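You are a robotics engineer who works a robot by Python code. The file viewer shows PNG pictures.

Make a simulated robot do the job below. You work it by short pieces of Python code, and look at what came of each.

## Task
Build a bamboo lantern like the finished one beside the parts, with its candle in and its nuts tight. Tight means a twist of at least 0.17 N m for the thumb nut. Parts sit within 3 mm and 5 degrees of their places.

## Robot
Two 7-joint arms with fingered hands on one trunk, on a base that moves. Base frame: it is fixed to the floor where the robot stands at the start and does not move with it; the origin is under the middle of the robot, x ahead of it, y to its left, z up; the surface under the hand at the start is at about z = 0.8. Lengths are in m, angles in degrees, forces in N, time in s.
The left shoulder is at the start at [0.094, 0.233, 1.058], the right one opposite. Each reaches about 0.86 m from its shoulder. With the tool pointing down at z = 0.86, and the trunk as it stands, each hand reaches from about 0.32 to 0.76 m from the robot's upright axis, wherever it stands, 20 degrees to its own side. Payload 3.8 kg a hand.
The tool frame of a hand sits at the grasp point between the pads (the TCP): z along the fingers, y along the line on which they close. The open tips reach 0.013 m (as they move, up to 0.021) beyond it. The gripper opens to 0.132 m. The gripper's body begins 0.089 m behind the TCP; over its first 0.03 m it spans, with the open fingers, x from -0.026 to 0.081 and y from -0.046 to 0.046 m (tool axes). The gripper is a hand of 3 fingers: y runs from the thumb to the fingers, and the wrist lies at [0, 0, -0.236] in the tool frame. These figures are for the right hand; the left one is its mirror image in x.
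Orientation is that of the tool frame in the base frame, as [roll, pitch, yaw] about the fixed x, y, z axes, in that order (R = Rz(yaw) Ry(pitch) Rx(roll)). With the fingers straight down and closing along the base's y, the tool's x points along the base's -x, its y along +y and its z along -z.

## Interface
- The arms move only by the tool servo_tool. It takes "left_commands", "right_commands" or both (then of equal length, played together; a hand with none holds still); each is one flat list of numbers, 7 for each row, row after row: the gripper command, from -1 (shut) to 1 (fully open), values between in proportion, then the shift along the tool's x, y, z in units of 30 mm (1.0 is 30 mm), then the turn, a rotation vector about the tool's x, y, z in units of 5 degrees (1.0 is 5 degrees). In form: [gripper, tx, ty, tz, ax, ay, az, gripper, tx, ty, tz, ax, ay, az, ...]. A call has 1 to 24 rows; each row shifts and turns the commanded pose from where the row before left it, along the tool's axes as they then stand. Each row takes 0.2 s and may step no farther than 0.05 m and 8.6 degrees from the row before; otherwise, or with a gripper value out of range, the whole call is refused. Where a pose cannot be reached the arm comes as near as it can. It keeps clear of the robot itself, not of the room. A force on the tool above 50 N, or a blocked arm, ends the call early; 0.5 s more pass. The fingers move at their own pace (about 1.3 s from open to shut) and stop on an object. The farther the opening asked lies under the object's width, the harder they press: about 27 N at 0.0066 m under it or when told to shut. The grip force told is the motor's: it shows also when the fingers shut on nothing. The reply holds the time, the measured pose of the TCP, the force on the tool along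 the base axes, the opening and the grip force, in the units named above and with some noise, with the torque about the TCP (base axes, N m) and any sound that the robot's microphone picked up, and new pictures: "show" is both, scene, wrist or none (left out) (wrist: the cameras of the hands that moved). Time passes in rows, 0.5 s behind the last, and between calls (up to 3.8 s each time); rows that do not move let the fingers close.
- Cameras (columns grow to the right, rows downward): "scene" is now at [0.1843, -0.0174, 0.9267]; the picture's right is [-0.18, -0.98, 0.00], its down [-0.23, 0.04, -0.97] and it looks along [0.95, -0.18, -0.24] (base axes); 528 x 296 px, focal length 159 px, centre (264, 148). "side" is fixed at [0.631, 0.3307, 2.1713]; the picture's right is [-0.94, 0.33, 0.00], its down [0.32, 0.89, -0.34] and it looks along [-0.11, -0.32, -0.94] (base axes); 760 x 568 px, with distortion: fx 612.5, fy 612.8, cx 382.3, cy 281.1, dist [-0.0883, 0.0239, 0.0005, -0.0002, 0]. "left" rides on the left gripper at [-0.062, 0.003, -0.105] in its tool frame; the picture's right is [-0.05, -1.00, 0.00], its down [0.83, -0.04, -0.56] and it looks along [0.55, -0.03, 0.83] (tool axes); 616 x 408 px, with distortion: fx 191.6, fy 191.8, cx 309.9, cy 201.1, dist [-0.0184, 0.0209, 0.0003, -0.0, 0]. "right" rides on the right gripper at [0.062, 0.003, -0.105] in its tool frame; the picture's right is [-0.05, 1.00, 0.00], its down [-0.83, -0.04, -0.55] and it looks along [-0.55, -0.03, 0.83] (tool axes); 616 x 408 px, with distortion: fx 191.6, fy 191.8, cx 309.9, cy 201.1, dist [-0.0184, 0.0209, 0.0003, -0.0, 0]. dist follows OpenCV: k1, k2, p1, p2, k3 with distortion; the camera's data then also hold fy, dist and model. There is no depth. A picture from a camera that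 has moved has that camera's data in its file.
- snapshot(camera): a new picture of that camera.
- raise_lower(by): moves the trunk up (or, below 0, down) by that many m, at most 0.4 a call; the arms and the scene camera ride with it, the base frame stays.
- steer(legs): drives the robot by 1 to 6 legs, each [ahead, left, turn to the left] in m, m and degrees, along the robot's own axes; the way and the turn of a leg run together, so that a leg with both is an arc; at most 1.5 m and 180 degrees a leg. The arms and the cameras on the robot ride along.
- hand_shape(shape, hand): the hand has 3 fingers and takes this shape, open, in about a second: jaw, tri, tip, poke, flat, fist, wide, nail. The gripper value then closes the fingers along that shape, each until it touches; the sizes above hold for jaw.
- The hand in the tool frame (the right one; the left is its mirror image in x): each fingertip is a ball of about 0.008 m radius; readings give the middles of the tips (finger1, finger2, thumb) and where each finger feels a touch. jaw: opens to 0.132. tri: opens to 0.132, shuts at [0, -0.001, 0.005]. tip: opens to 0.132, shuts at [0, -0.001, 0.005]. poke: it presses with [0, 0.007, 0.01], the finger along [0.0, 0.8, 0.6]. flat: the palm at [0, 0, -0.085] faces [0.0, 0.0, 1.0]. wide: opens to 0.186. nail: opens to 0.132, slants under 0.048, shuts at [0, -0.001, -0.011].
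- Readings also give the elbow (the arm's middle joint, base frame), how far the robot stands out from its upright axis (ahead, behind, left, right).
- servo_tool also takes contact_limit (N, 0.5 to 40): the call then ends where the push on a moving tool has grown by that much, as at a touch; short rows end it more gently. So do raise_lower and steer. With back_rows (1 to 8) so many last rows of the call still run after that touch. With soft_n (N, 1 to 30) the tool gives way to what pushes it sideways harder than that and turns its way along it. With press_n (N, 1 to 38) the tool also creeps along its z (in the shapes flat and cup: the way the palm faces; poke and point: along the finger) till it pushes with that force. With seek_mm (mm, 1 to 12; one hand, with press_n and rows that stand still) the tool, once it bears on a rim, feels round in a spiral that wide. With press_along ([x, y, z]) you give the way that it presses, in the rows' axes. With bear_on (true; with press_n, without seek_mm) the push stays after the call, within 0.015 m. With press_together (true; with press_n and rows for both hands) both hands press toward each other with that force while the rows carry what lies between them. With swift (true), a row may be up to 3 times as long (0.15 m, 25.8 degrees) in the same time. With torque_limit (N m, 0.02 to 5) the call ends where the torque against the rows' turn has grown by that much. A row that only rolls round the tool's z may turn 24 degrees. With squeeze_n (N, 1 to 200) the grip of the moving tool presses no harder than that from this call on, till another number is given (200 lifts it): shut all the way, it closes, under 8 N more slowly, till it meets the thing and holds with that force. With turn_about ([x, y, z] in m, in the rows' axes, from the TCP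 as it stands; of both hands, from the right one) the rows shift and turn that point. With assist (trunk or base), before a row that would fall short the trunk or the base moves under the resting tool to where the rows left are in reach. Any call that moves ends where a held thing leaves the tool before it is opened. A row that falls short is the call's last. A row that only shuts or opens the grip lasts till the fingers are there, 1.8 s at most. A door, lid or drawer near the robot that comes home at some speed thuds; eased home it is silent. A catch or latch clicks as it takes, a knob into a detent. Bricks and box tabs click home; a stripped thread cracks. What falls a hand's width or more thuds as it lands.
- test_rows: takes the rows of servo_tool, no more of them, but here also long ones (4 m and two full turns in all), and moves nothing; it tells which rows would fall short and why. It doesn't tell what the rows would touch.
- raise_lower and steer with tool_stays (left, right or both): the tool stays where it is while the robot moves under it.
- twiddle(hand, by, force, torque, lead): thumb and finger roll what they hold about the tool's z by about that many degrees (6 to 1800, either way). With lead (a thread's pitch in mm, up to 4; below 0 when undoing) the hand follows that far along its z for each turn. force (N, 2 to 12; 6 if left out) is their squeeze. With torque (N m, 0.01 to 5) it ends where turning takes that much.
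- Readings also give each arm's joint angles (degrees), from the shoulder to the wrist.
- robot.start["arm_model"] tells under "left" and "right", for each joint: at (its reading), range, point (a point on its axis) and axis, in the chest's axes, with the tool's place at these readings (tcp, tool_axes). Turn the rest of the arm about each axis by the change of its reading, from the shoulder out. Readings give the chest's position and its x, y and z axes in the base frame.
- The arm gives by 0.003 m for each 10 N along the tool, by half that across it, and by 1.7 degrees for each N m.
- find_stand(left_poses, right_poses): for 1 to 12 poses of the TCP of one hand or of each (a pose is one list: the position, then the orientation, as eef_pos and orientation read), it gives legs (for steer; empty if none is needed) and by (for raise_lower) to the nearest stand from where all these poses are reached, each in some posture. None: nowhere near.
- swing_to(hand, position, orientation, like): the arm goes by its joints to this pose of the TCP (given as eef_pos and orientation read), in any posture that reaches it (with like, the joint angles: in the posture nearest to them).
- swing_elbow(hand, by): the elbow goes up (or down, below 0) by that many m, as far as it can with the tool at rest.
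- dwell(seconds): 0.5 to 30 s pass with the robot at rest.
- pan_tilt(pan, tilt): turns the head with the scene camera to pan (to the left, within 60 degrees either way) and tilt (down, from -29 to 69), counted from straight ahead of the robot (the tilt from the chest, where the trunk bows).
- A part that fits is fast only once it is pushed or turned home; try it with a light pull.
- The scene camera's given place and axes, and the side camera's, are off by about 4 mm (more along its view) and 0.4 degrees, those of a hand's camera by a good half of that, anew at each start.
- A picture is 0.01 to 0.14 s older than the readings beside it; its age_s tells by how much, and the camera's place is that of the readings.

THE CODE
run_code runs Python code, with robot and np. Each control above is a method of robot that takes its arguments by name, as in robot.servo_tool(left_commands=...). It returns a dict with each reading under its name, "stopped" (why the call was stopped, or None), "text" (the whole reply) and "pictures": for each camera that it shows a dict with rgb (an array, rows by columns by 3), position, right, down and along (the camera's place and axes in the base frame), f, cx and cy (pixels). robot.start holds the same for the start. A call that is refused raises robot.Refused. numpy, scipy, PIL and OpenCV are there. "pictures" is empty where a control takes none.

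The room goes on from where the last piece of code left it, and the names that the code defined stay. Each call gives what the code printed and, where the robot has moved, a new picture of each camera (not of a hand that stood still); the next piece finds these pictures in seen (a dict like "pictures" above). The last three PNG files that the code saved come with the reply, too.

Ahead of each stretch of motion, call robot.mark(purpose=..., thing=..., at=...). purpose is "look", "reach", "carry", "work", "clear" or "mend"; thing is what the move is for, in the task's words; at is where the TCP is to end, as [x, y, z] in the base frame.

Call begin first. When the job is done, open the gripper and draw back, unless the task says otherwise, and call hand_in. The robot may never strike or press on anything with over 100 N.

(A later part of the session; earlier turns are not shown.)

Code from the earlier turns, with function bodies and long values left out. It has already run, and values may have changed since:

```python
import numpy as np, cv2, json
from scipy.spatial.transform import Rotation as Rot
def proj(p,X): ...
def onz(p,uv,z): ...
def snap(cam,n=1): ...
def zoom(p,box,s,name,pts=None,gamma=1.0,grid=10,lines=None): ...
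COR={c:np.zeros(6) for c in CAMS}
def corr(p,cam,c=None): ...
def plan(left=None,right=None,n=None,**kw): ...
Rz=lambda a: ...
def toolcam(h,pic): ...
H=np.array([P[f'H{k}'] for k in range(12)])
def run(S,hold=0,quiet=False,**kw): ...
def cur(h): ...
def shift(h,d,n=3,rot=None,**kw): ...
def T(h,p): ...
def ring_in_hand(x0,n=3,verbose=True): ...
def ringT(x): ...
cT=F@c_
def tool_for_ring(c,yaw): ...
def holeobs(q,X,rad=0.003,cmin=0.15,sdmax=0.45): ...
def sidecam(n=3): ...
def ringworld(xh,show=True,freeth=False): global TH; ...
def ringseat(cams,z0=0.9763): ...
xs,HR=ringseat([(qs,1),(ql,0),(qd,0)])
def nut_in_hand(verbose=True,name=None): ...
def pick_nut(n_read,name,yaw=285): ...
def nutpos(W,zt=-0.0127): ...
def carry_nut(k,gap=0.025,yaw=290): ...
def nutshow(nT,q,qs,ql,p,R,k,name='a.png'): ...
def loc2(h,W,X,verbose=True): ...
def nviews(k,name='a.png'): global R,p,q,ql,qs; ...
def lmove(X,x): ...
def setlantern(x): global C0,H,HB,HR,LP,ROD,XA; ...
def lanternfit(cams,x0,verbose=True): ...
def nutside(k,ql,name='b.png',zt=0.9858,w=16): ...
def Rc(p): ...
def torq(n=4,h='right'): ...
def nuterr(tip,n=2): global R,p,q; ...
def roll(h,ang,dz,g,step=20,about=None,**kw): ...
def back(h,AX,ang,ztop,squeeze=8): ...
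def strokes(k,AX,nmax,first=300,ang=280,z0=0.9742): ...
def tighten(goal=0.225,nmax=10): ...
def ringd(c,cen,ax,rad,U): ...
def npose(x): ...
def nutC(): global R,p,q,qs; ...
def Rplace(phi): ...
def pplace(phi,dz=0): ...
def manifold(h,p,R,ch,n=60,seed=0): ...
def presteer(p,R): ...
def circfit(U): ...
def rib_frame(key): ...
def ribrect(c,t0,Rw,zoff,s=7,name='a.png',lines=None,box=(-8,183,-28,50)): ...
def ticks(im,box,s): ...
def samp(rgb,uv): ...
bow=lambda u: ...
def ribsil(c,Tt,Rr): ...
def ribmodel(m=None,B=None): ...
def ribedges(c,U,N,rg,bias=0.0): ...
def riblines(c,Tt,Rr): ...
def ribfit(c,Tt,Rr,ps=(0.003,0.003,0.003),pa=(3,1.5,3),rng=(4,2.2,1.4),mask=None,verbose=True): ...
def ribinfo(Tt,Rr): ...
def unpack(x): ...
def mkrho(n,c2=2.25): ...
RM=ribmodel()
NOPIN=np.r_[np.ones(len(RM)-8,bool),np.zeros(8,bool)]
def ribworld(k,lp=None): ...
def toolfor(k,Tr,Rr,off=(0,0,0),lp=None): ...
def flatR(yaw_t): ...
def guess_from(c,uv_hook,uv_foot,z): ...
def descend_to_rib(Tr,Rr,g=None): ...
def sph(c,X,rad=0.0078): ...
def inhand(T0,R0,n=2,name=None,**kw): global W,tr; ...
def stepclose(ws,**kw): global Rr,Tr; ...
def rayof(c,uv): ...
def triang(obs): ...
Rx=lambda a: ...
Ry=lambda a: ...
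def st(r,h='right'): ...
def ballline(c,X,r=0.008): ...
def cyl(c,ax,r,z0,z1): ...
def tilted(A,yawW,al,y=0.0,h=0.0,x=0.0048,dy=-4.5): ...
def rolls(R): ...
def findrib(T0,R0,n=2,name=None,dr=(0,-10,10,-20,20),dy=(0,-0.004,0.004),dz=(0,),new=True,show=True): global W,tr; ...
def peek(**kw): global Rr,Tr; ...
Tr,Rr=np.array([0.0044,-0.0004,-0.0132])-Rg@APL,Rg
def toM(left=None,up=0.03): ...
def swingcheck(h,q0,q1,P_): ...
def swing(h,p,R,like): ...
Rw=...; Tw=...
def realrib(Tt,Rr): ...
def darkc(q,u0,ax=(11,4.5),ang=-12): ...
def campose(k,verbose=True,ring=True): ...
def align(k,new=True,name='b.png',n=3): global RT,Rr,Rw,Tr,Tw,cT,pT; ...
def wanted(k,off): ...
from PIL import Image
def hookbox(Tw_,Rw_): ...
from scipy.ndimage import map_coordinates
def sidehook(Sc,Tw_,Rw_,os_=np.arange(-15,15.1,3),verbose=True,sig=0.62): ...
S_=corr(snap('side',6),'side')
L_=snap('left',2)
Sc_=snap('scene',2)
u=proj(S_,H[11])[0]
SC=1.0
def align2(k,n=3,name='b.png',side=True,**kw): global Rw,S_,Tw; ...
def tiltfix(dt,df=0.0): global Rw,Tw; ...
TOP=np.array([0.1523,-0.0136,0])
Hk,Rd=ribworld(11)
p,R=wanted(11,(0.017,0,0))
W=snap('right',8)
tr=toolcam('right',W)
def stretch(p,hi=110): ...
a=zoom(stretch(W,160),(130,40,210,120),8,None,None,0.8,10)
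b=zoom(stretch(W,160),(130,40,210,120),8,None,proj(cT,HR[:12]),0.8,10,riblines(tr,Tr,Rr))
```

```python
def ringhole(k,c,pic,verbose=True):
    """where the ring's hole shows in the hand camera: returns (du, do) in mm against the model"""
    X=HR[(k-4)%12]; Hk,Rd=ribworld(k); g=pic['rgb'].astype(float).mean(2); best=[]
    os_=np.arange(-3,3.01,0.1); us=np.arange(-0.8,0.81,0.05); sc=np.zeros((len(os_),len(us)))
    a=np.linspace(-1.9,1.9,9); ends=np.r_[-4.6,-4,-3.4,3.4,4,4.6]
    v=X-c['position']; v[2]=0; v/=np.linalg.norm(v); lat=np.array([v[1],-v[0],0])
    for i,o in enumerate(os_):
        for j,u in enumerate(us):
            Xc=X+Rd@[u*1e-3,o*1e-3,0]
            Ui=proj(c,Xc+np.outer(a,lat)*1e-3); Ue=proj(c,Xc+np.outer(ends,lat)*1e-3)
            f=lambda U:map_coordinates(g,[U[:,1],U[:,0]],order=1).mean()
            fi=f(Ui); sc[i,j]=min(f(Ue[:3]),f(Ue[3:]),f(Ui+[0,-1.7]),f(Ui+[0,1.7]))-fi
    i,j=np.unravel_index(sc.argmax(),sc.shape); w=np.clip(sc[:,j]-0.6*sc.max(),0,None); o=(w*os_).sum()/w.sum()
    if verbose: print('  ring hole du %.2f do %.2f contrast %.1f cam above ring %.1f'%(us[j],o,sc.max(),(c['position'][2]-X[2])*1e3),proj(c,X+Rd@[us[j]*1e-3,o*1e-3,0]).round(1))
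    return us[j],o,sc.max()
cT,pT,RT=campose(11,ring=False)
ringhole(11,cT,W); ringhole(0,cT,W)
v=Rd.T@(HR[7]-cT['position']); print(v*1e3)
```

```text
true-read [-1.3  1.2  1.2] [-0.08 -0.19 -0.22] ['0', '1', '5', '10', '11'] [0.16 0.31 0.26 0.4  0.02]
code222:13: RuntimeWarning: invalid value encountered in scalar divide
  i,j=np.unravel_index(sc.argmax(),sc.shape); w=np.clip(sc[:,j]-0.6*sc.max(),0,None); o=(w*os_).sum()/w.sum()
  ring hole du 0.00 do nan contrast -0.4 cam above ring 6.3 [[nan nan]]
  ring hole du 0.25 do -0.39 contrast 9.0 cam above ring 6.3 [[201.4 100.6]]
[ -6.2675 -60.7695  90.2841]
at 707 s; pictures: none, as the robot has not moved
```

```python
print(W['rgb'][104:114,168:190].mean(2).round(0).astype(int))
def ringhole(k,c,pic,verbose=True):
    X=HR[(k-4)%12]; Hk,Rd=ribworld(k); g=pic['rgb'].astype(float).mean(2)
    os_=np.arange(-3,3.01,0.1); us=np.arange(-0.8,0.81,0.05); sc=np.zeros((len(os_),len(us)))
    a=np.linspace(-2.0,2.0,9); ends=np.r_[-4.4,-3.9,-3.4,3.4,3.9,4.4]
    f=lambda U:map_coordinates(g,[U[:,1],U[:,0]],order=1).mean()
    for i,o in enumerate(os_):
        for j,u in enumerate(us):
            Xc=X+Rd@[u*1e-3,o*1e-3,0]; u0=proj(c,Xc)[0]; t=proj(c,Xc+Rd[:,1]*1e-3)[0]-u0; s=np.hypot(np.linalg.norm(t),np.linalg.norm(proj(c,Xc+Rd[:,2]*1e-3)[0]-u0)); t*=s/np.linalg.norm(t)
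            fi=f(u0+np.outer(a,t)); sc[i,j]=min(f(u0+np.outer(ends[:3],t)),f(u0+np.outer(ends[3:],t)))-fi
    i,j=np.unravel_index(sc.argmax(),sc.shape); w=np.clip(sc[:,j]-0.6*sc.max(),0,None)+1e-9; o=(w*os_).sum()/w.sum()
    if verbose: print('  ring hole du %.2f do %.2f contrast %.1f cam above ring %.1f'%(us[j],o,sc.max(),(c['position'][2]-X[2])*1e3),proj(c,X+Rd@[us[j]*1e-3,o*1e-3,0]).round(1))
    return us[j],o,sc.max()
ringhole(11,cT,W); ringhole(0,cT,W)
```

```text
[[34 36 36 35 34 33 32 31 29 29 28 26 26 27 25 25 26 26 28 30 30 36]
 [34 33 32 31 30 29 27 26 26 26 26 25 25 25 26 27 29 30 38 41 45 52]
 [30 29 28 27 26 26 26 26 25 25 26 27 28 31 37 43 50 52 57 60 62 64]
 [28 27 26 25 25 27 28 29 30 31 37 41 47 49 53 57 60 67 68 66 68 67]
 [29 28 29 30 30 37 42 45 49 50 49 47 45 41 40 47 54 62 69 68 68 66]
 [40 44 50 55 54 48 47 40 35 30 31 40 50 58 64 67 68 68 67 64 59 50]
 [54 57 60 63 55 42 46 53 58 60 64 65 65 64 65 65 62 57 47 35 29 26]
 [64 65 68 71 68 65 64 64 65 64 63 60 55 50 46 41 29 27 25 22 22 23]
 [66 67 68 69 66 64 61 57 53 48 45 39 30 25 24 23 21 22 23 23 23 24]
 [64 63 64 62 55 50 43 37 32 24 24 23 22 21 21 22 22 23 23 23 23 24]]
  ring hole du 0.05 do -1.54 contrast 13.6 cam above ring 6.3 [[178.6 108.8]]
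  ring hole du 0.25 do -0.38 contrast 8.7 cam above ring 6.3 [[201.4 100.6]]
at 707 s; pictures: none, as the robot has not moved
```

```python
RH={'o':0.0}
def settop(k,ft,tp,tw):
    """rebuild the estimate from foot and top errors (mm) and twist (deg)"""
    global Tw,Rw
    Hk,Rd=ribworld(k); Tw=Hk+Rd@np.array(ft)*1e-3
    dw=tp[2]-ft[2]+13.6*np.radians(tw); do=tp[1]-ft[1]
    Rw=Rd@Rx(tw)@Ry(-np.degrees(dw/152.3))@Rz(np.degrees(do/152.3))
def align3(k,n=4,name='b.png',hole=True):
    global S_
    align.cmd=cur('right'); ft,tp=align(k,name=name,n=n); ft=ft*1e3; tp=tp*1e3; Hk,Rd=ribworld(k); tw=rolls(Rd.T@Rw)[0]
    S_=corr(snap('side',4),'side'); K,UV=holeobs(S_,HR[:12],0.00275); d=np.median(onz(S_,UV,HR[0,2])-HR[K],0)@Rd[:,2]*1e3
    dw,per=sidehook(S_,Tw,Rw); good=np.median(np.abs(per-dw))<0.6 and abs(dw)<4
    if not good: dw=0.6; print('  side view of hook unsure')
    v=Rd.T@(HR[(k-4)%12]-cT['position']); sl=v[1]/v[2]
    if hole and -v[0]>0.004:
        du,do,con=ringhole(k,cT,W)
        if con>7 and abs(do)<2.8: RH['o']=do
    tp=tp+[0,sl*(dw-d)-RH['o'],dw-d]; settop(k,ft,tp,tw)
    print(' => foot',ft.round(1),'top',tp.round(1),'twist %.1f'%tw,'(ring shift %.2f)'%d); return ft,tp,tw
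_cp=campose
import functools
campose=functools.partial(_cp,ring=False); campose.d=_cp.d
ft,tp,tw=align3(11,name=None)
settop(11,[18.4,-1.5,1.2],[20,1.6,-2.95],2.3)
print((Rd.T@(Tw+Rw@np.array([0.1523,-0.0136,0])-HR[7])*1e3).round(2))
p,R=wanted(11,(0.0165,0,0)); print((p-cur('right')[0])*1e3)
robot.mark(purpose='carry',thing='rib',at=[float(x) for x in p-[0,0,0.0165]])
r=run(plan(right=[(p,R)],n=3),hold=1); st(r)
ft,tp,tw=align3(11)
```

```text
n 122 med 0.24 apex [  4.56  -0.53 -11.53] roll,pitch,yaw [ 0.84  1.75 -3.65] foot [-80.6 -33.   -9.4]
  true-read [-1.3  1.1  1.3] [-0.08 -0.2  -0.23] ['0', '1', '5', '10', '11'] [0.16 0.28 0.25 0.37 0.02]
  foot u,o,w [18.37 -1.16  1.27] top [20.19  0.54 -3.67] twist [2.74 1.36 0.42]
  side hook dw -0.00 [ 0.2  0.1  0.2 -0.1  0.1 -0.5 -0.   0.7  0.3 -0.3 -0. ] [19. 15. 18. 15. 11. 22. 16. 19. 27. 15.  9.]
  ring hole du 0.10 do -1.58 contrast 13.2 cam above ring 6.3 [[178.5 108.8]]
 => foot [18.4 -1.2  1.3] top [20.2  1.7 -3. ] twist 2.7 (ring shift -0.69)
[20.37  2.14 -3.55]
[-0.0866 -0.9722 -1.3773]
t 708.0 stopped: None
  right [0.5605, 0.0898, 0.9167] [-121.9, -86.3, 6.8] F [0.2, -0.3, -0.7] T [0.01, 0.0, 0.02] w 0.0039 g 5.1 q [110.9, 43.8, -95.9, 103.2, -49.6, -28.5, -129.5]
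  | right_touch: [[0.01, 0.0034, -0.0115], [-0.0095, 0.0027, -0.0109], [0.0, -0.0039, -0.0124]]
  | right joints allow a turn about the tool's z of: [360.0, -80.0]
708.0 [0.5605, 0.0898, 0.9167] w 0.0039 g 5.1 F [0.2, -0.3, -0.7] [[12.7, 10.1, -11.7], [-12.1, 10.3, -11.7], [-0.4, -10.9, -12.5]] touch [[10.0, 3.4, -11.5], [-9.5, 2.7, -10.9], [0.0, -3.9, -12.4]]
  n 118 med 0.21 apex [  4.84  -0.37 -11.28] roll,pitch,yaw [ 1.65  0.13 -3.81] foot [-80.5 -32.6 -12. ]
  true-read [-1.3 -0.8  0.6] [-0.06 -0.12 -0.28] ['0', '5', '10'] [0.22 0.06 0.2 ]
  foot u,o,w [15.64  0.51 -3.17] top [17.15 -1.22  0.27] twist [ 1.65 -1.74 -0.75]
  side hook dw -1.10 [-0.9 -0.8 -0.7 -0.8 -1.1 -0.9 -1.  -1.5 -1.7 -1.  -1. ] [10. 14. 14. 16. 17. 12.  7. 15. 18. 18. 11.]
  ring hole du -0.05 do -1.60 contrast 18.9 cam above ring 6.6 [[174.6 101.3]]
 => foot [15.6  0.5 -3.2] top [17.1  0.7 -0.2] twist 1.6 (ring shift -0.63)
at 708 s; pictures: scene, right, side, b.png
```

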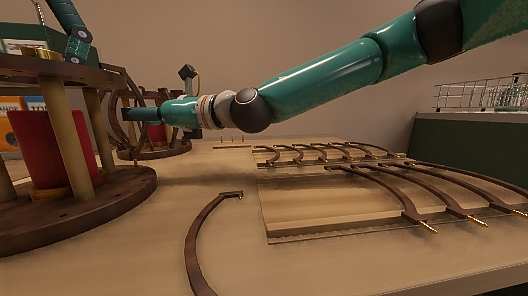

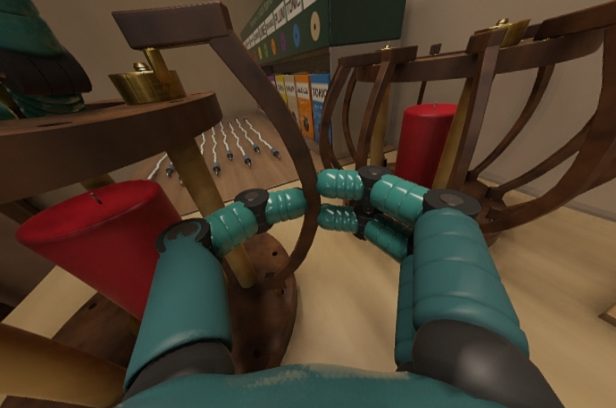

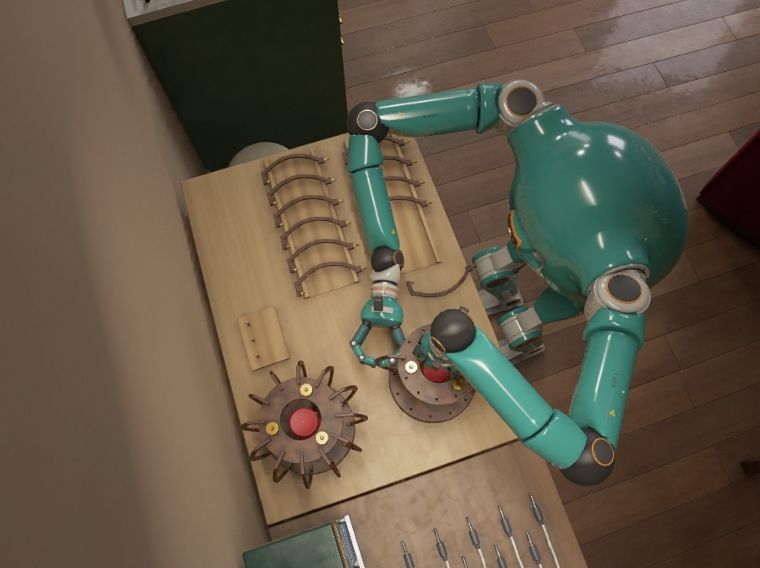

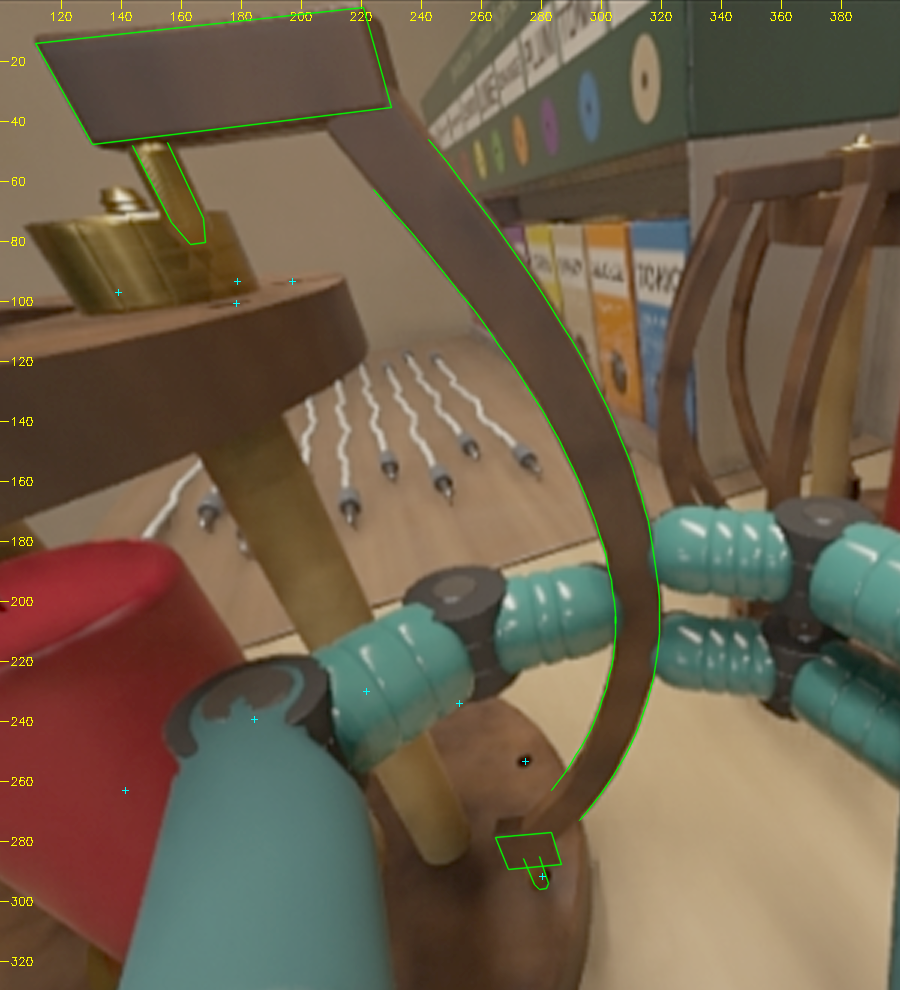

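```python
W=snap('right',6); tr=toolcam('right',W)
a=zoom(stretch(W),(255,255,305,305),13,None,None,0.8,10); b=zoom(stretch(W),(255,255,305,305),13,None,proj(cT,H),0.8,10,riblines(tr,Tr,Rr))
Image.fromarray(np.hstack([a,b])).save('a.png')
print(RM[-28:].round(1)); print(np.where(~NOPIN))
T1,R1=findrib(Tr,Rr,new=False,dr=(0,),dy=(0,))
Xl,U,N=ribsil(tr,T1,R1); Uo,ok,wt=ribedges(tr,U,N,2.2); e=((Uo-U)*N).sum(1)
print([(i,round(e[i],1),round(wt[i],1)) if ok[i] else (i,None) for i in range(len(U))])
```

```text
[[160.2  14.    1.    0.    2.9]
 [152.3  -9.   -1.    0.    2.9]
 [152.3  -6.5  -1.    0.    2.9]
 [152.3  -4.   -1.    0.    2.9]
 [152.3  -1.5  -1.    0.    2.9]
 [152.3   1.   -1.    0.    2.9]
 [152.3   3.5  -1.    0.    2.9]
 [152.3   6.   -1.    0.    2.9]
 [153.5 -18.4   0.   -1.    2.9]
 [154.5 -18.4   0.   -1.    2.9]
 [155.5 -18.4   0.   -1.    2.9]
 [156.5 -18.4   0.   -1.    2.9]
 [157.5 -18.4   0.   -1.    2.9]
 [158.5 -18.4   0.   -1.    2.9]
 [159.3 -18.4   0.   -1.    2.9]
 [155.   17.    0.    1.    2.9]
 [156.   17.    0.    1.    2.9]
 [157.   17.    0.    1.    2.9]
 [158.   17.    0.    1.    2.9]
 [159.   17.    0.    1.    2.9]
 [145.5 -11.6   0.    1.    0.3]
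 [145.5 -16.    0.   -1.    0.3]
 [147.  -11.6   0.    1.    0.3]
 [147.  -16.    0.   -1.    0.3]
 [148.5 -11.6   0.    1.    0.3]
 [148.5 -16.    0.   -1.    0.3]
 [150.  -11.6   0.    1.    0.3]
 [150.  -16.    0.   -1.    0.3]]
(array([145, 146, 147, 148, 149, 150, 151, 152]),)
  n 119 med 0.21 apex [  4.82  -0.37 -11.25] roll,pitch,yaw [ 1.68  0.14 -3.8 ] foot [-80.5 -32.6 -12. ]
[(0, np.float64(1.3), np.float64(1.0)), (1, None), (2, np.float64(-0.3), np.float64(1.0)), (3, np.float64(0.2), np.float64(0.3)), (4, np.float64(-0.1), np.float64(1.0)), (5, np.float64(-0.5), np.float64(0.3)), (6, np.float64(-0.1), np.float64(1.0)), (7, np.float64(-0.8), np.float64(1.0)), (8, np.float64(-0.1), np.float64(1.0)), (9, np.float64(-0.6), np.float64(1.0)), (10, np.float64(0.1), np.float64(1.0)), (11, np.float64(-0.7), np.float64(1.0)), (12, np.float64(-0.4), np.float64(1.0)), (13, np.float64(-0.6), np.float64(1.0)), (14, np.float64(-0.7), np.float64(1.0)), (15, np.float64(-0.2), np.float64(1.0)), (16, np.float64(-0.6), np.float64(1.0)), (17, np.float64(0.0), np.float64(1.0)), (18, np.float64(-0.5), np.float64(1.0)), (19, np.float64(-0.1), np.float64(1.0)), (20, np.float64(-0.6), np.float64(1.0)), (21, np.float64(0.2), np.float64(1.0)), (22, np.float64(-0.8), np.float64(1.0)), (23, np.float64(0.5), np.float64(1.0)), (24, np.float64(-1.0), np.float64(1.0)), (25, np.float64(0.2), np.float64(1.0)), (26, np.float64(-0.5), np.float64(1.0)), (27, np.float64(-0.1), np.float64(1.0)), (28, np.float64(-0.1), np.float64(1.0)), (29, np.float64(-0.1), np.float64(1.0)), (30, None), (31, np.float64(-0.2), np.float64(1.0)), (32, None), (33, None), (34, None), (35, None), (36, None), (37, None), (38, None), (39, None), (40, np.float64(0.9), np.float64(1.0)), (41, None), (42, np.float64(0.8), np.float64(1.0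)), (43, None), (44, np.float64(0.4), np.float64(1.0)), (45, None), (46, None), (47, None), (48, None), (49, None), (50, None), (51, np.float64(-0.2), np.float64(1.0)), (52, np.float64(0.0), np.float64(1.0)), (53, np.float64(-0.2), np.float64(1.0)), (54, np.float64(0.1), np.float64(1.0)), (55, np.float64(0.5), np.float64(1.0)), (56, np.float64(0.0), np.float64(1.0)), (57, np.float64(0.5), np.float64(1.0)), (58, np.float64(0.0), np.float64(1.0)), (59, np.float64(0.6), np.float64(1.0)), (60, np.float64(0.1), np.float64(1.0)), (61, np.float64(0.3), np.float64(1.0)), (62, np.float64(1.0), np.float64(1.0)), (63, np.float64(0.2), np.float64(1.0)), (64, np.float64(0.2), np.float64(1.0)), (65, np.float64(0.2), np.float64(1.0)), (66, np.float64(0.2), np.float64(1.0)), (67, np.float64(0.3), np.float64(1.0)), (68, np.float64(0.3), np.float64(1.0)), (69, np.float64(0.3), np.float64(1.0)), (70, np.float64(-0.7), np.float64(0.9)), (71, np.float64(0.1), np.float64(1.0)), (72, np.float64(0.8), np.float64(1.0)), (73, np.float64(-0.3), np.float64(1.0)), (74, np.float64(-0.4), np.float64(0.8)), (75, np.float64(-0.4), np.float64(1.0)), (76, np.float64(-0.1), np.float64(1.0)), (77, np.float64(-0.0), np.float64(1.0)), (78, np.float64(1.0), np.float64(1.0)), (79, np.float64(0.1), np.float64(1.0)), (80, np.float64(1.3), np.float64(1.0)), (81, np.float64(-0.2), np.float64(0.9)), (82, np.float64(1.4), np.float64(1.0)), (83, np.float64(0.2), np.float64(1.0)), (84, np.float64(2.1), np.float64(1.0)), (85, np.float64(0.2), np.float64(1.0)), (86, np.float64(0.6), np.float64(1.0)), (87, np.float64(0.1), np.float64(1.0)), (88, np.float64(1.3), np.float64(1.0)), (89, np.float64(0.2), np.float64(1.0)), (90, np.float64(1.3), np.float64(1.0)), (91, np.float64(0.1), np.float64(1.0)), (92, np.float64(-0.5), np.float64(0.6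)), (93, np.float64(0.1), np.float64(1.0)), (94, np.float64(-0.5), np.float64(0.3)), (95, np.float64(-0.0), np.float64(1.0)), (96, np.float64(1.6), np.float64(1.0)), (97, np.float64(-0.4), np.float64(1.0)), (98, np.float64(0.2), np.float64(0.7)), (99, np.float64(0.1), np.float64(0.6)), (100, np.float64(1.1), np.float64(0.5)), (101, np.float64(1.7), np.float64(1.0)), (102, np.float64(0.2), np.float64(0.9)), (103, np.float64(0.0), np.float64(0.3)), (104, None), (105, None), (106, np.float64(1.3), np.float64(0.5)), (107, None), (108, np.float64(0.8), np.float64(0.3)), (109, None), (110, np.float64(0.3), np.float64(0.5)), (111, None), (112, None), (113, np.float64(-0.1), np.float64(0.5)), (114, np.float64(0.2), np.float64(0.5)), (115, np.float64(0.3), np.float64(0.7)), (116, np.float64(-0.1), np.float64(0.6)), (117, np.float64(-0.0), np.float64(0.7)), (118, np.float64(-0.0), np.float64(0.8)), (119, np.float64(0.3), np.float64(1.0)), (120, np.float64(-0.3), np.float64(0.8)), (121, np.float64(0.6), np.float64(1.0)), (122, np.float64(0.1), np.float64(1.0)), (123, np.float64(1.0), np.float64(0.8)), (124, np.float64(0.8), np.float64(1.0)), (125, np.float64(0.5), np.float64(1.0)), (126, np.float64(0.9), np.float64(1.0)), (127, np.float64(1.0), np.float64(1.0)), (128, np.float64(0.9), np.float64(1.0)), (129, np.float64(0.9), np.float64(1.0)), (130, np.float64(1.2), np.float64(1.0)), (131, np.float64(1.3), np.float64(1.0)), (132, np.float64(1.2), np.float64(1.0)), (133, np.float64(0.2), np.float64(1.0)), (134, np.float64(0.1), np.float64(1.0)), (135, np.float64(0.1), np.float64(1.0)), (136, np.float64(0.2), np.float64(1.0)), (137, np.float64(-0.0), np.float64(1.0)), (138, np.float64(0.2), np.float64(1.0)), (139, np.float64(0.1), np.float64(1.0)), (140, np.float64(-0.0), np.float64(1.0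)), (141, np.float64(-0.0), np.float64(1.0)), (142, np.float64(-0.0), np.float64(1.0)), (143, np.float64(0.1), np.float64(1.0)), (144, np.float64(0.1), np.float64(1.0)), (145, np.float64(0.8), np.float64(1.0)), (146, np.float64(-0.5), np.float64(0.9)), (147, np.float64(0.9), np.float64(1.0)), (148, np.float64(1.6), np.float64(1.0)), (149, np.float64(1.0), np.float64(1.0)), (150, np.float64(-0.5), np.float64(1.0)), (151, np.float64(0.9), np.float64(1.0)), (152, np.float64(-0.4), np.float64(1.0))]
at 708 s; pictures: a.png
```

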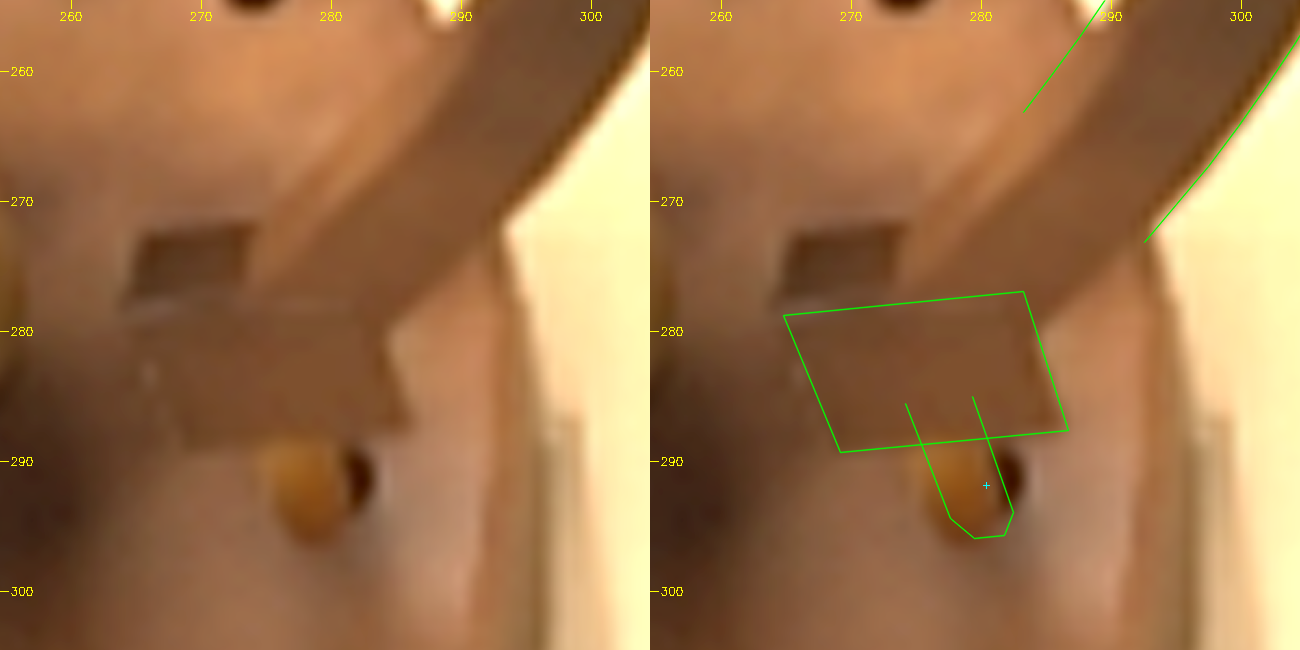

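```python
settop(11,[15.6,-0.4,-3.1],[17.1,0.7,-0.2],0.0)
Rw=Rw  # twist is left as it is
p,R=wanted(11,(0.0168,0,0)); print((p-cur('right')[0])*1e3,np.degrees(Rot.from_matrix(R@cur('right')[1].T).as_rotvec()))
pc,Rcm,_=cur('right')
r=run(plan(right=[(pc+[0,0,0.0012],Rcm),(p,R)],n=4,blend=0.0005),hold=1); st(r)
ft,tp,tw=align3(11,name=None)
def footzoom(name='a.png'):
    u=proj(tr,Tr)[0]; a=zoom(stretch(W),(u[0]-22,u[1]-22,u[0]+22,u[1]+22),12,None,None,0.8,10); b=zoom(stretch(W),(u[0]-22,u[1]-22,u[0]+22,u[1]+22),12,None,proj(cT,H),0.8,10,riblines(tr,Tr,Rr))
    u=proj(tr,Tr+Rr@[0.143,-0.0136,0])[0]; c=zoom(stretch(W,170),(u[0]-44,u[1]-44,u[0]+44,u[1]+44),6,None,proj(cT,HR[:12]),0.8,20,riblines(tr,Tr,Rr))
    h=min(a.shape[0],c.shape[0]); Image.fromarray(np.hstack([a[:h],b[:h],c[:h]])).save(name)
footzoom()
```

```text
[0.536  1.5247 1.734 ] [ 0.809  -0.8409  0.0039]
t 709.2 stopped: None
  right [0.5612, 0.0914, 0.9198] [-106.1, -86.9, -8.8] F [0.1, -0.6, 0.3] T [0.01, 0.01, 0.0] w 0.0038 g 5.2 q [110.2, 43.5, -95.1, 102.8, -51.0, -28.9, -129.1]
  | right_touch: [[0.0106, 0.0022, -0.0102], [-0.0091, 0.0031, -0.0108], [-0.0005, -0.0041, -0.0118]]
  | right joints allow a turn about the tool's z of: [360.0, -80.0]
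709.2 [0.5612, 0.0914, 0.9198] w 0.0038 g 5.2 F [0.1, -0.6, 0.3] [[12.7, 10.1, -11.7], [-12.1, 10.3, -11.7], [-0.4, -10.9, -12.5]] touch [[10.6, 2.2, -10.2], [-9.1, 3.1, -10.8], [-0.5, -4.1, -11.8]]
  n 124 med 0.23 apex [  4.84  -0.37 -11.07] roll,pitch,yaw [ 1.95 -0.35 -3.93] foot [-80.5 -32.4 -12.7]
  true-read [-1.6 -0.5  1.1] [-0.17 -0.33 -0.48] ['0', '1', '5', '10', '11'] [0.11 0.25 0.17 0.27 0.51]
  foot u,o,w [18.67  0.83 -0.49] top [20.07 -2.29  1.22] twist [ 1.93 -1.13 -1.29]
  side hook dw -0.40 [-0.   0.1 -0.1 -0.2 -0.6 -0.4 -0.3 -0.5 -0.7 -0.5 -0.5] [12. 13. 13.  4.  8. 19. 11. 13. 19. 14.  8.]
  ring hole du 0.40 do -1.95 contrast 18.2 cam above ring 8.3 [[177.6 108.3]]
 => foot [18.7  0.8 -0.5] top [20.1 -0.5  1.4] twist 1.9 (ring shift -0.59)
at 709 s; pictures: scene, right, side, a.png
```

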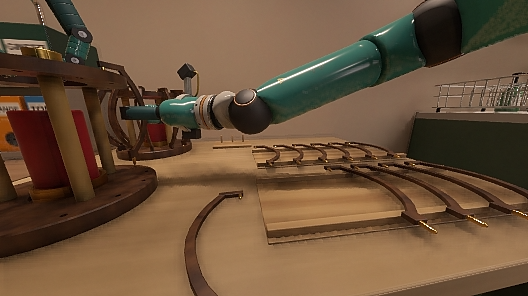

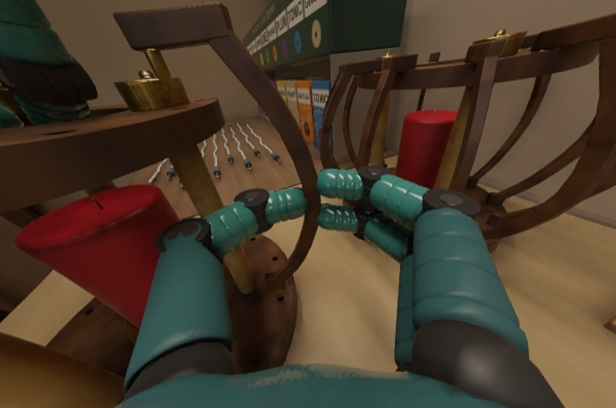

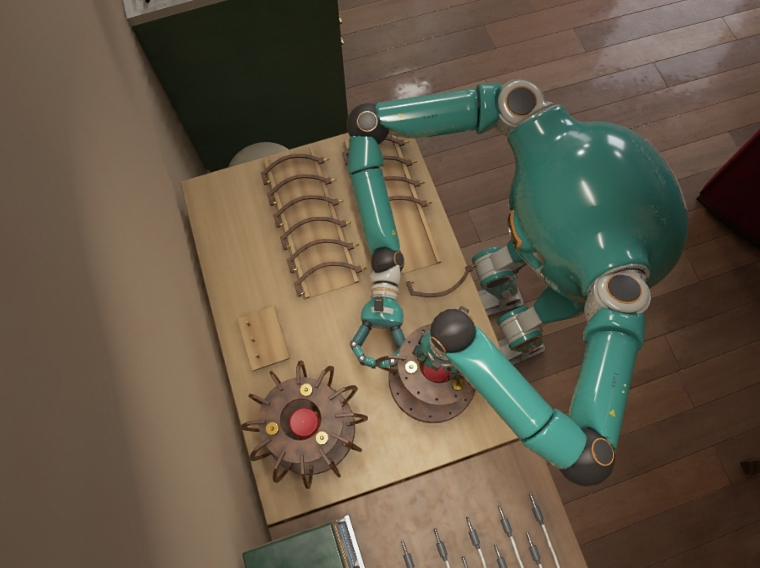

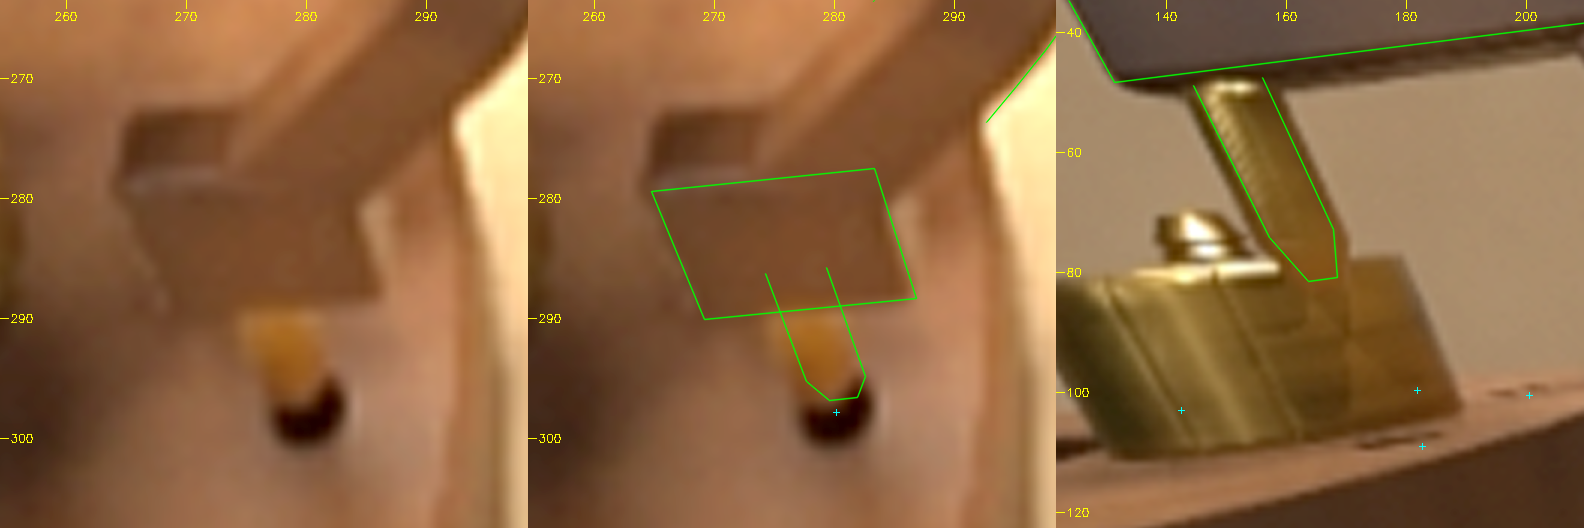

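```python
Hk,Rd=ribworld(11)
r=shift('right',Rd@[-0.007,0,-0.0002],n=4,hold=1,contact_limit=4); st(r)
ft,tp,tw=align3(11,name=None); footzoom()
```

```text
t 710.6 stopped: None
  right [0.5594, 0.091, 0.9116] [-106.1, -87.0, -8.8] F [-0.6, 0.5, 0.5] T [0.01, 0.0, 0.01] w 0.002 g 3.6 q [109.1, 43.1, -94.9, 102.2, -52.3, -28.8, -128.8]
  | right_touch: [[0.011, 0.0044, -0.0109], [-0.0096, 0.0025, -0.0126], [-0.0007, -0.0036, -0.0116]]
  | right joints allow a turn about the tool's z of: [360.0, -80.0]
710.6 [0.5594, 0.091, 0.9116] w 0.002 g 3.6 F [-0.6, 0.5, 0.5] [[13.0, 8.8, -11.3], [-12.4, 8.0, -10.7], [-0.1, -8.8, -11.7]] touch [[11.0, 4.4, -10.9], [-9.6, 2.5, -12.6], [-0.7, -3.6, -11.6]]
  n 99 med 0.18 apex [  5.9   -0.19 -11.32] roll,pitch,yaw [ 4.56 -0.63 -1.78] foot [-78.2 -35.2 -15.1]
  true-read [-0.2 -0.2  1.7] [-0.11 -0.23 -0.45] ['0', '5', '10', '11'] [0.2  0.08 0.16 0.12]
  foot u,o,w [13.53 -2.23 -3.07] top [15.45  0.32 -1.37] twist [ 4.59 -1.25  0.9 ]
  side hook dw -1.00 [-0.6 -0.6 -0.9 -1.  -1.1 -1.5 -1.4 -0.7 -0.3 -1.2 -1.4] [18. 14. 10.  7.  8. 21. 19. 20. 24. 23. 11.]
 => foot [13.5 -2.2 -3.1] top [15.5  2.5 -1.8] twist 4.6 (ring shift -0.61)
at 711 s; pictures: scene, right, side, a.png
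```

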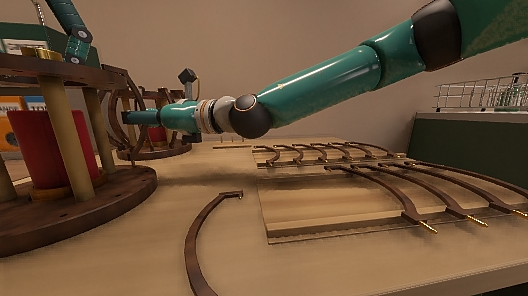

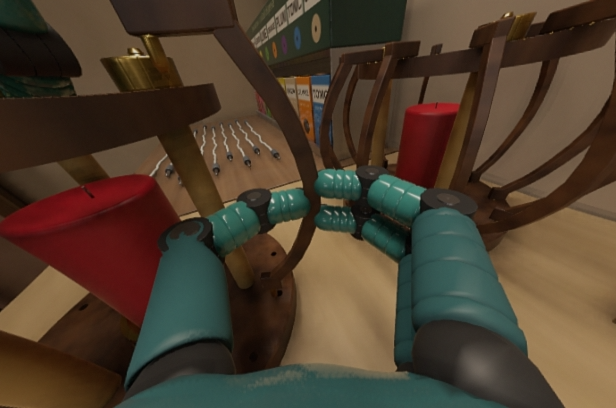

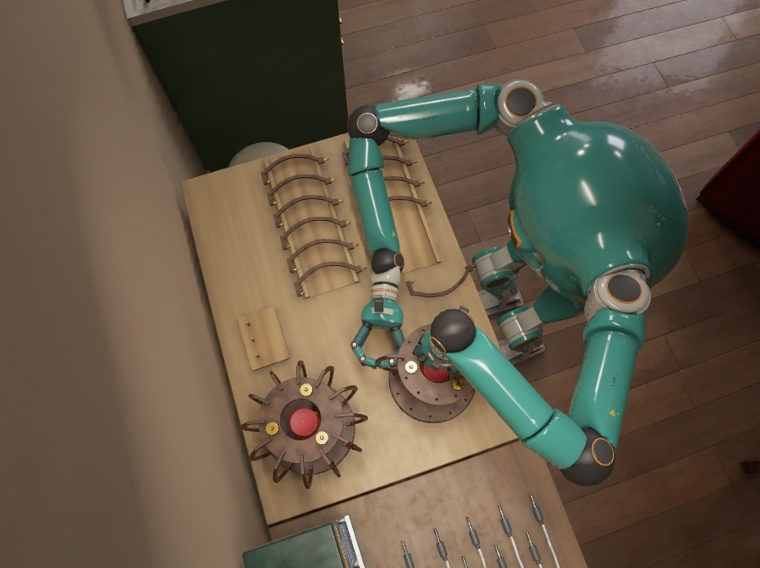

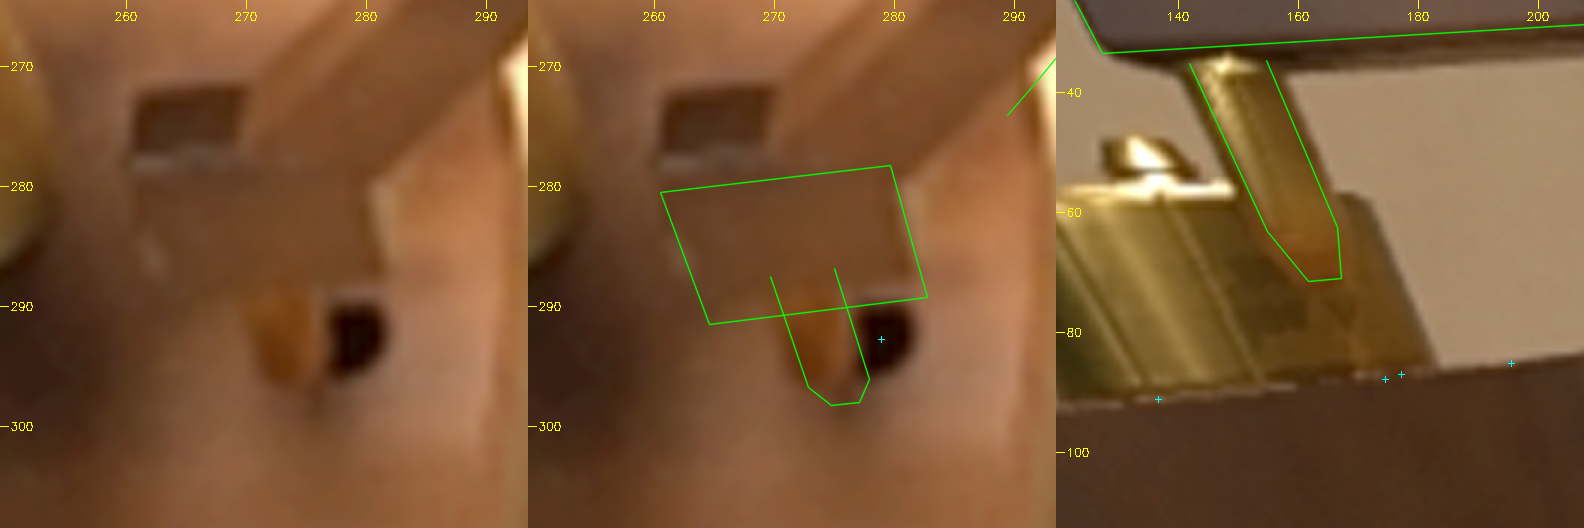

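```python
import time
robot.mark(purpose='mend',thing='rib',at=[float(x) for x in cur('right')[0]+[0,0,0.006]])
t0=time.time(); r=shift('right',[0,0,0.006],n=2,hold=1,quiet=True); print('wall',time.time()-t0,r['stopped']); st(r)
ft,tp,tw=align3(11,name=None); footzoom()
```

```text
wall 1.3908436298370361 None
711.3 [0.5608, 0.092, 0.9188] w 0.0021 g 3.2 F [0.2, -0.2, -0.3] [[13.0, 8.8, -11.3], [-12.4, 8.0, -10.7], [-0.1, -8.8, -11.7]] touch [[10.7, 3.6, -11.7], [-10.2, 2.3, -10.2], [0.5, -4.0, -11.8]]
  n 111 med 0.31 apex [  5.5   -0.6  -11.27] roll,pitch,yaw [ 4.62  1.14 -4.03] foot [-79.9 -32.5 -12.1]
  true-read [-1.1 -1.   0.3] [-0.07 -0.25 -0.15] ['0', '1', '5', '10', '11'] [0.16 0.29 0.27 0.3  0.47]
  foot u,o,w [17.44  0.73  0.22] top [18.84 -2.29 -3.31] twist [ 4.57  0.55 -1.35]
  side hook dw 0.10 [ 0.5  0.5  0.3  0.2  0.3 -0.  -0.2 -0.5  0.2  0.4 -0.1] [19. 14. 14. 12.  8.  7. 16. 21. 21. 35. 20.]
  ring hole du 0.25 do -2.03 contrast 9.3 cam above ring 6.4 [[175.3 103.9]]
 => foot [17.4  0.7  0.2] top [18.8 -0.8 -2.5] twist 4.6 (ring shift -0.68)
at 711 s; pictures: scene, right, side, a.png
```

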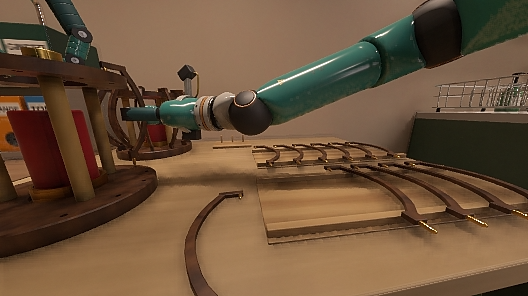

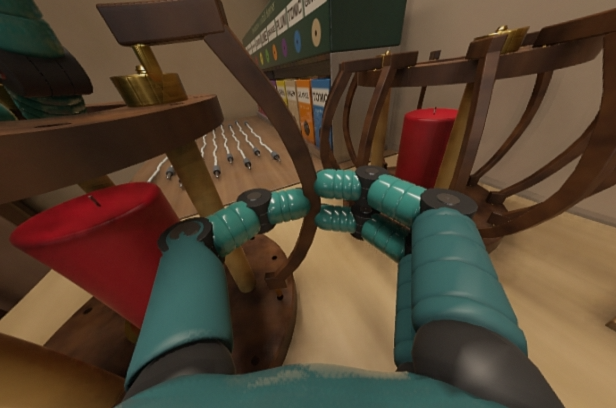

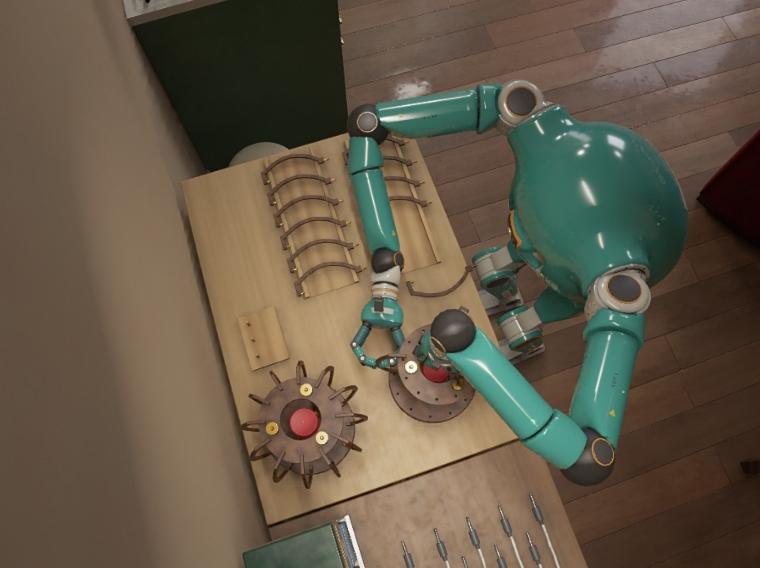

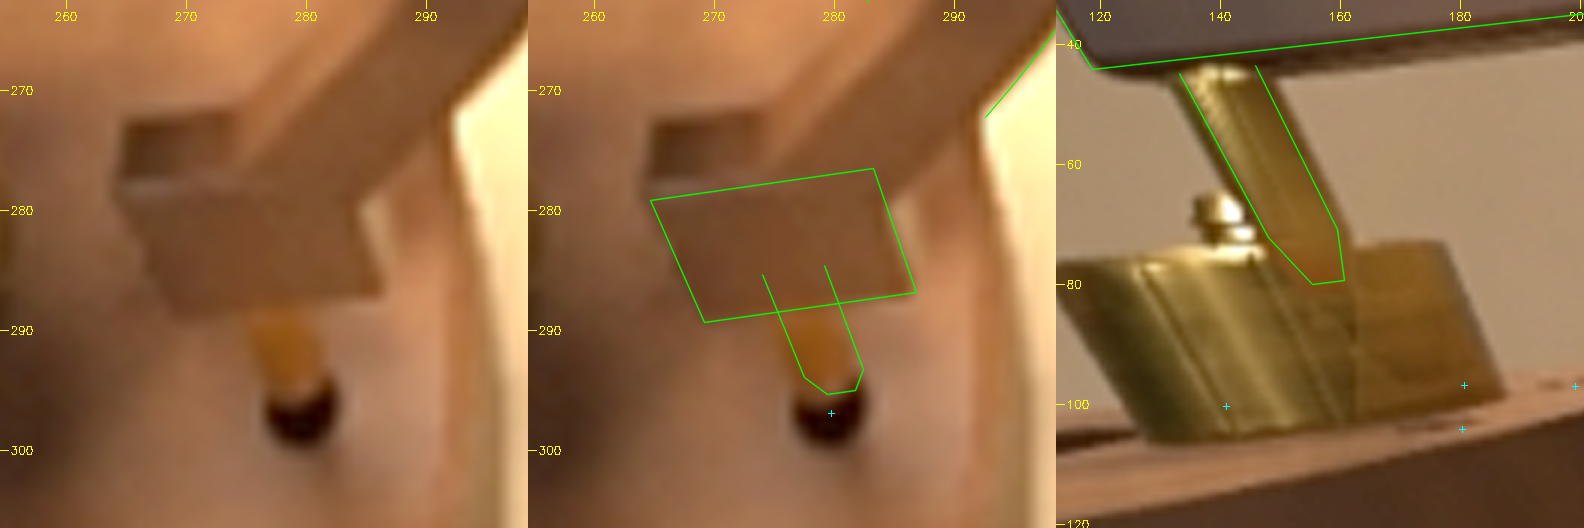

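```python
S_=corr(snap('side',8),'side'); Hk,Rd=ribworld(11)
K,UV=holeobs(S_,H,0.00275); print(K,((onz(S_,UV,H[0,2])-H[K])@Rd*1e3).round(1)[:,1:].T)
u=proj(S_,H[11])[0]
a=zoom(stretch(S_,150),(u[0]-20,u[1]-12,u[0]+10,u[1]+8),22,None,None,0.8,5); b=zoom(stretch(S_,150),(u[0]-20,u[1]-12,u[0]+10,u[1]+8),22,None,proj(S_,H),0.8,5,riblines(S_,Tw,Rw))
Image.fromarray(np.hstack([a,b])).save('s.png')
Sc_=corr(snap('scene',8),'scene') if 'scene' in COR else snap('scene',8)
u=proj(Sc_,H[11])[0]; print(u,Sc_['position'])
a=zoom(stretch(Sc_,150),(u[0]-15,u[1]-16,u[0]+25,u[1]+12),16,None,None,0.8,5); b=zoom(stretch(Sc_,150),(u[0]-15,u[1]-16,u[0]+25,u[1]+12),16,None,proj(Sc_,H),0.8,5,riblines(Sc_,Tw,Rw))
Image.fromarray(np.hstack([a,b])).save('b.png')
```

```text
[ 0  1  2  3  4  9 11] [[ 0.5  0.2  0.2  0.5  0.3 -6.6 -0.3]
 [ 0.6  0.1  0.3  0.4  0.  -0.5 -0.5]]
[134.2364 166.5579] [ 0.1948 -0.0969  0.9287]
at 711 s; pictures: s.png, b.png
```

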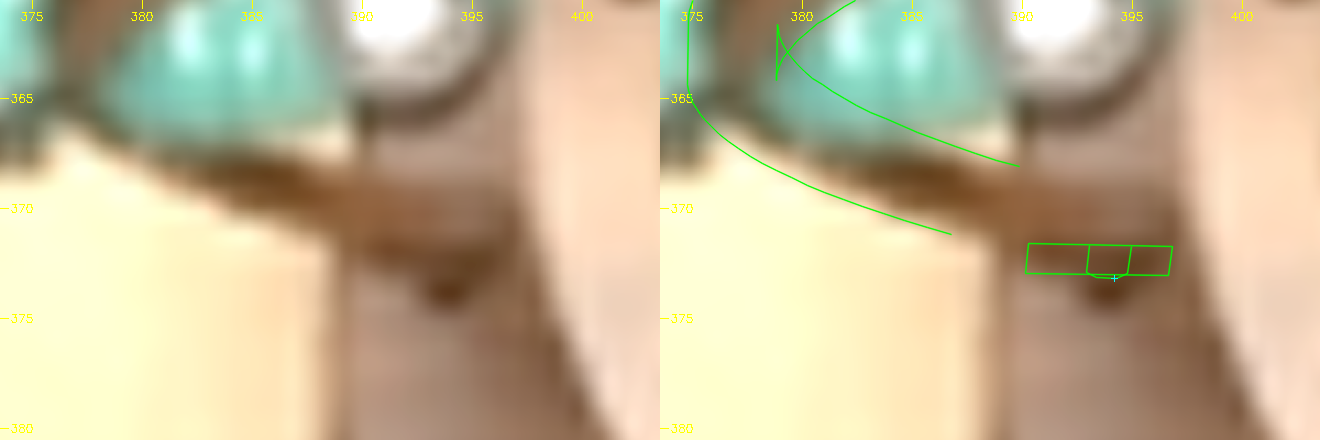

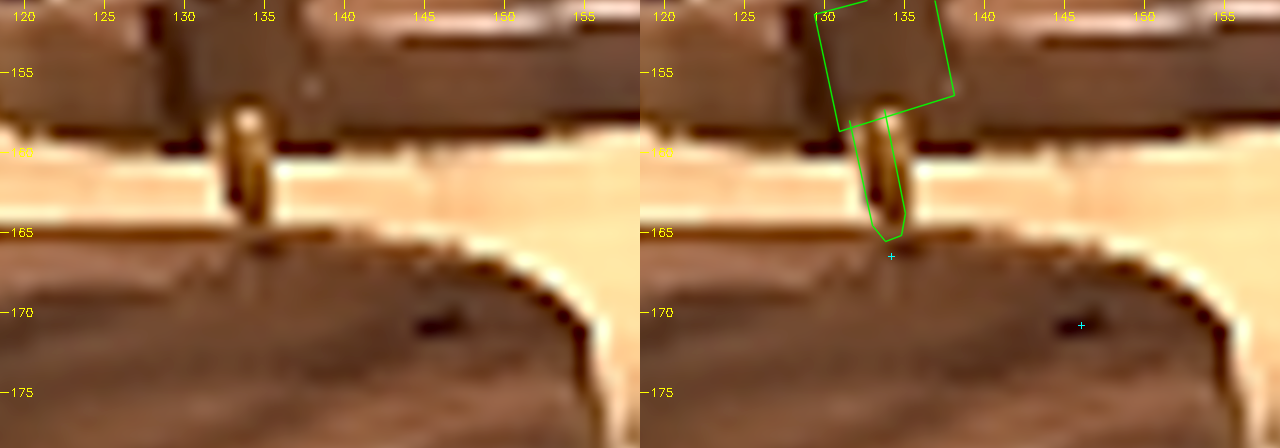

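```python
pc,Rcm,g=cur('right'); robot.mark(purpose='carry',thing='rib',at=[float(x) for x in pc+Rd@[-0.019,0,0.0014]])
S={'right':[(pc+Rd@np.array(d)*1e-3,Rcm,g) for d in [(-0.6,0.1,1.1),(-1.5,0.2,1.5),(-3,0.2,1.5),(-4.8,0.2,1.5),(-6.5,0.2,1.5)]]}
t0=time.time(); r=run(S,quiet=True); print('wall',time.time()-t0,r['stopped']); st(r)
ft,tp,tw=align3(11,name=None); footzoom()
```

```text
wall 1.631216287612915 None
712.5 [0.5613, 0.0933, 0.9119] w 0.0018 g 4.8 F [-0.1, 0.2, 0.9] [[13.0, 8.8, -11.3], [-12.4, 8.0, -10.7], [-0.1, -8.8, -11.7]] touch [[11.0, 2.7, -11.6], [-10.4, 3.8, -10.7], [-0.4, -3.5, -11.8]]
  n 109 med 0.26 apex [  5.45  -0.51 -11.18] roll,pitch,yaw [ 4.65  1.02 -3.68] foot [-79.8 -32.9 -12.3]
  true-read [-1.3 -0.8  1.7] [-0.06 -0.12 -0.27] ['0', '5', '10', '11'] [0.23 0.07 0.22 0.67]
  foot u,o,w [12.04  0.09  1.59] top [13.52 -2.23 -1.67] twist [ 4.68  0.45 -1.07]
  side hook dw -0.60 [-0.1 -0.1 -0.2 -0.6 -0.7 -0.5 -0.7 -1.1 -0.8  0.2 -0.6] [17. 21. 22. 17. 13.  9. 13. 18. 20. 33. 14.]
 => foot [12.   0.1  1.6] top [13.5 -0.2 -1.7] twist 4.7 (ring shift -0.62)
at 713 s; pictures: scene, right, side, a.png
```

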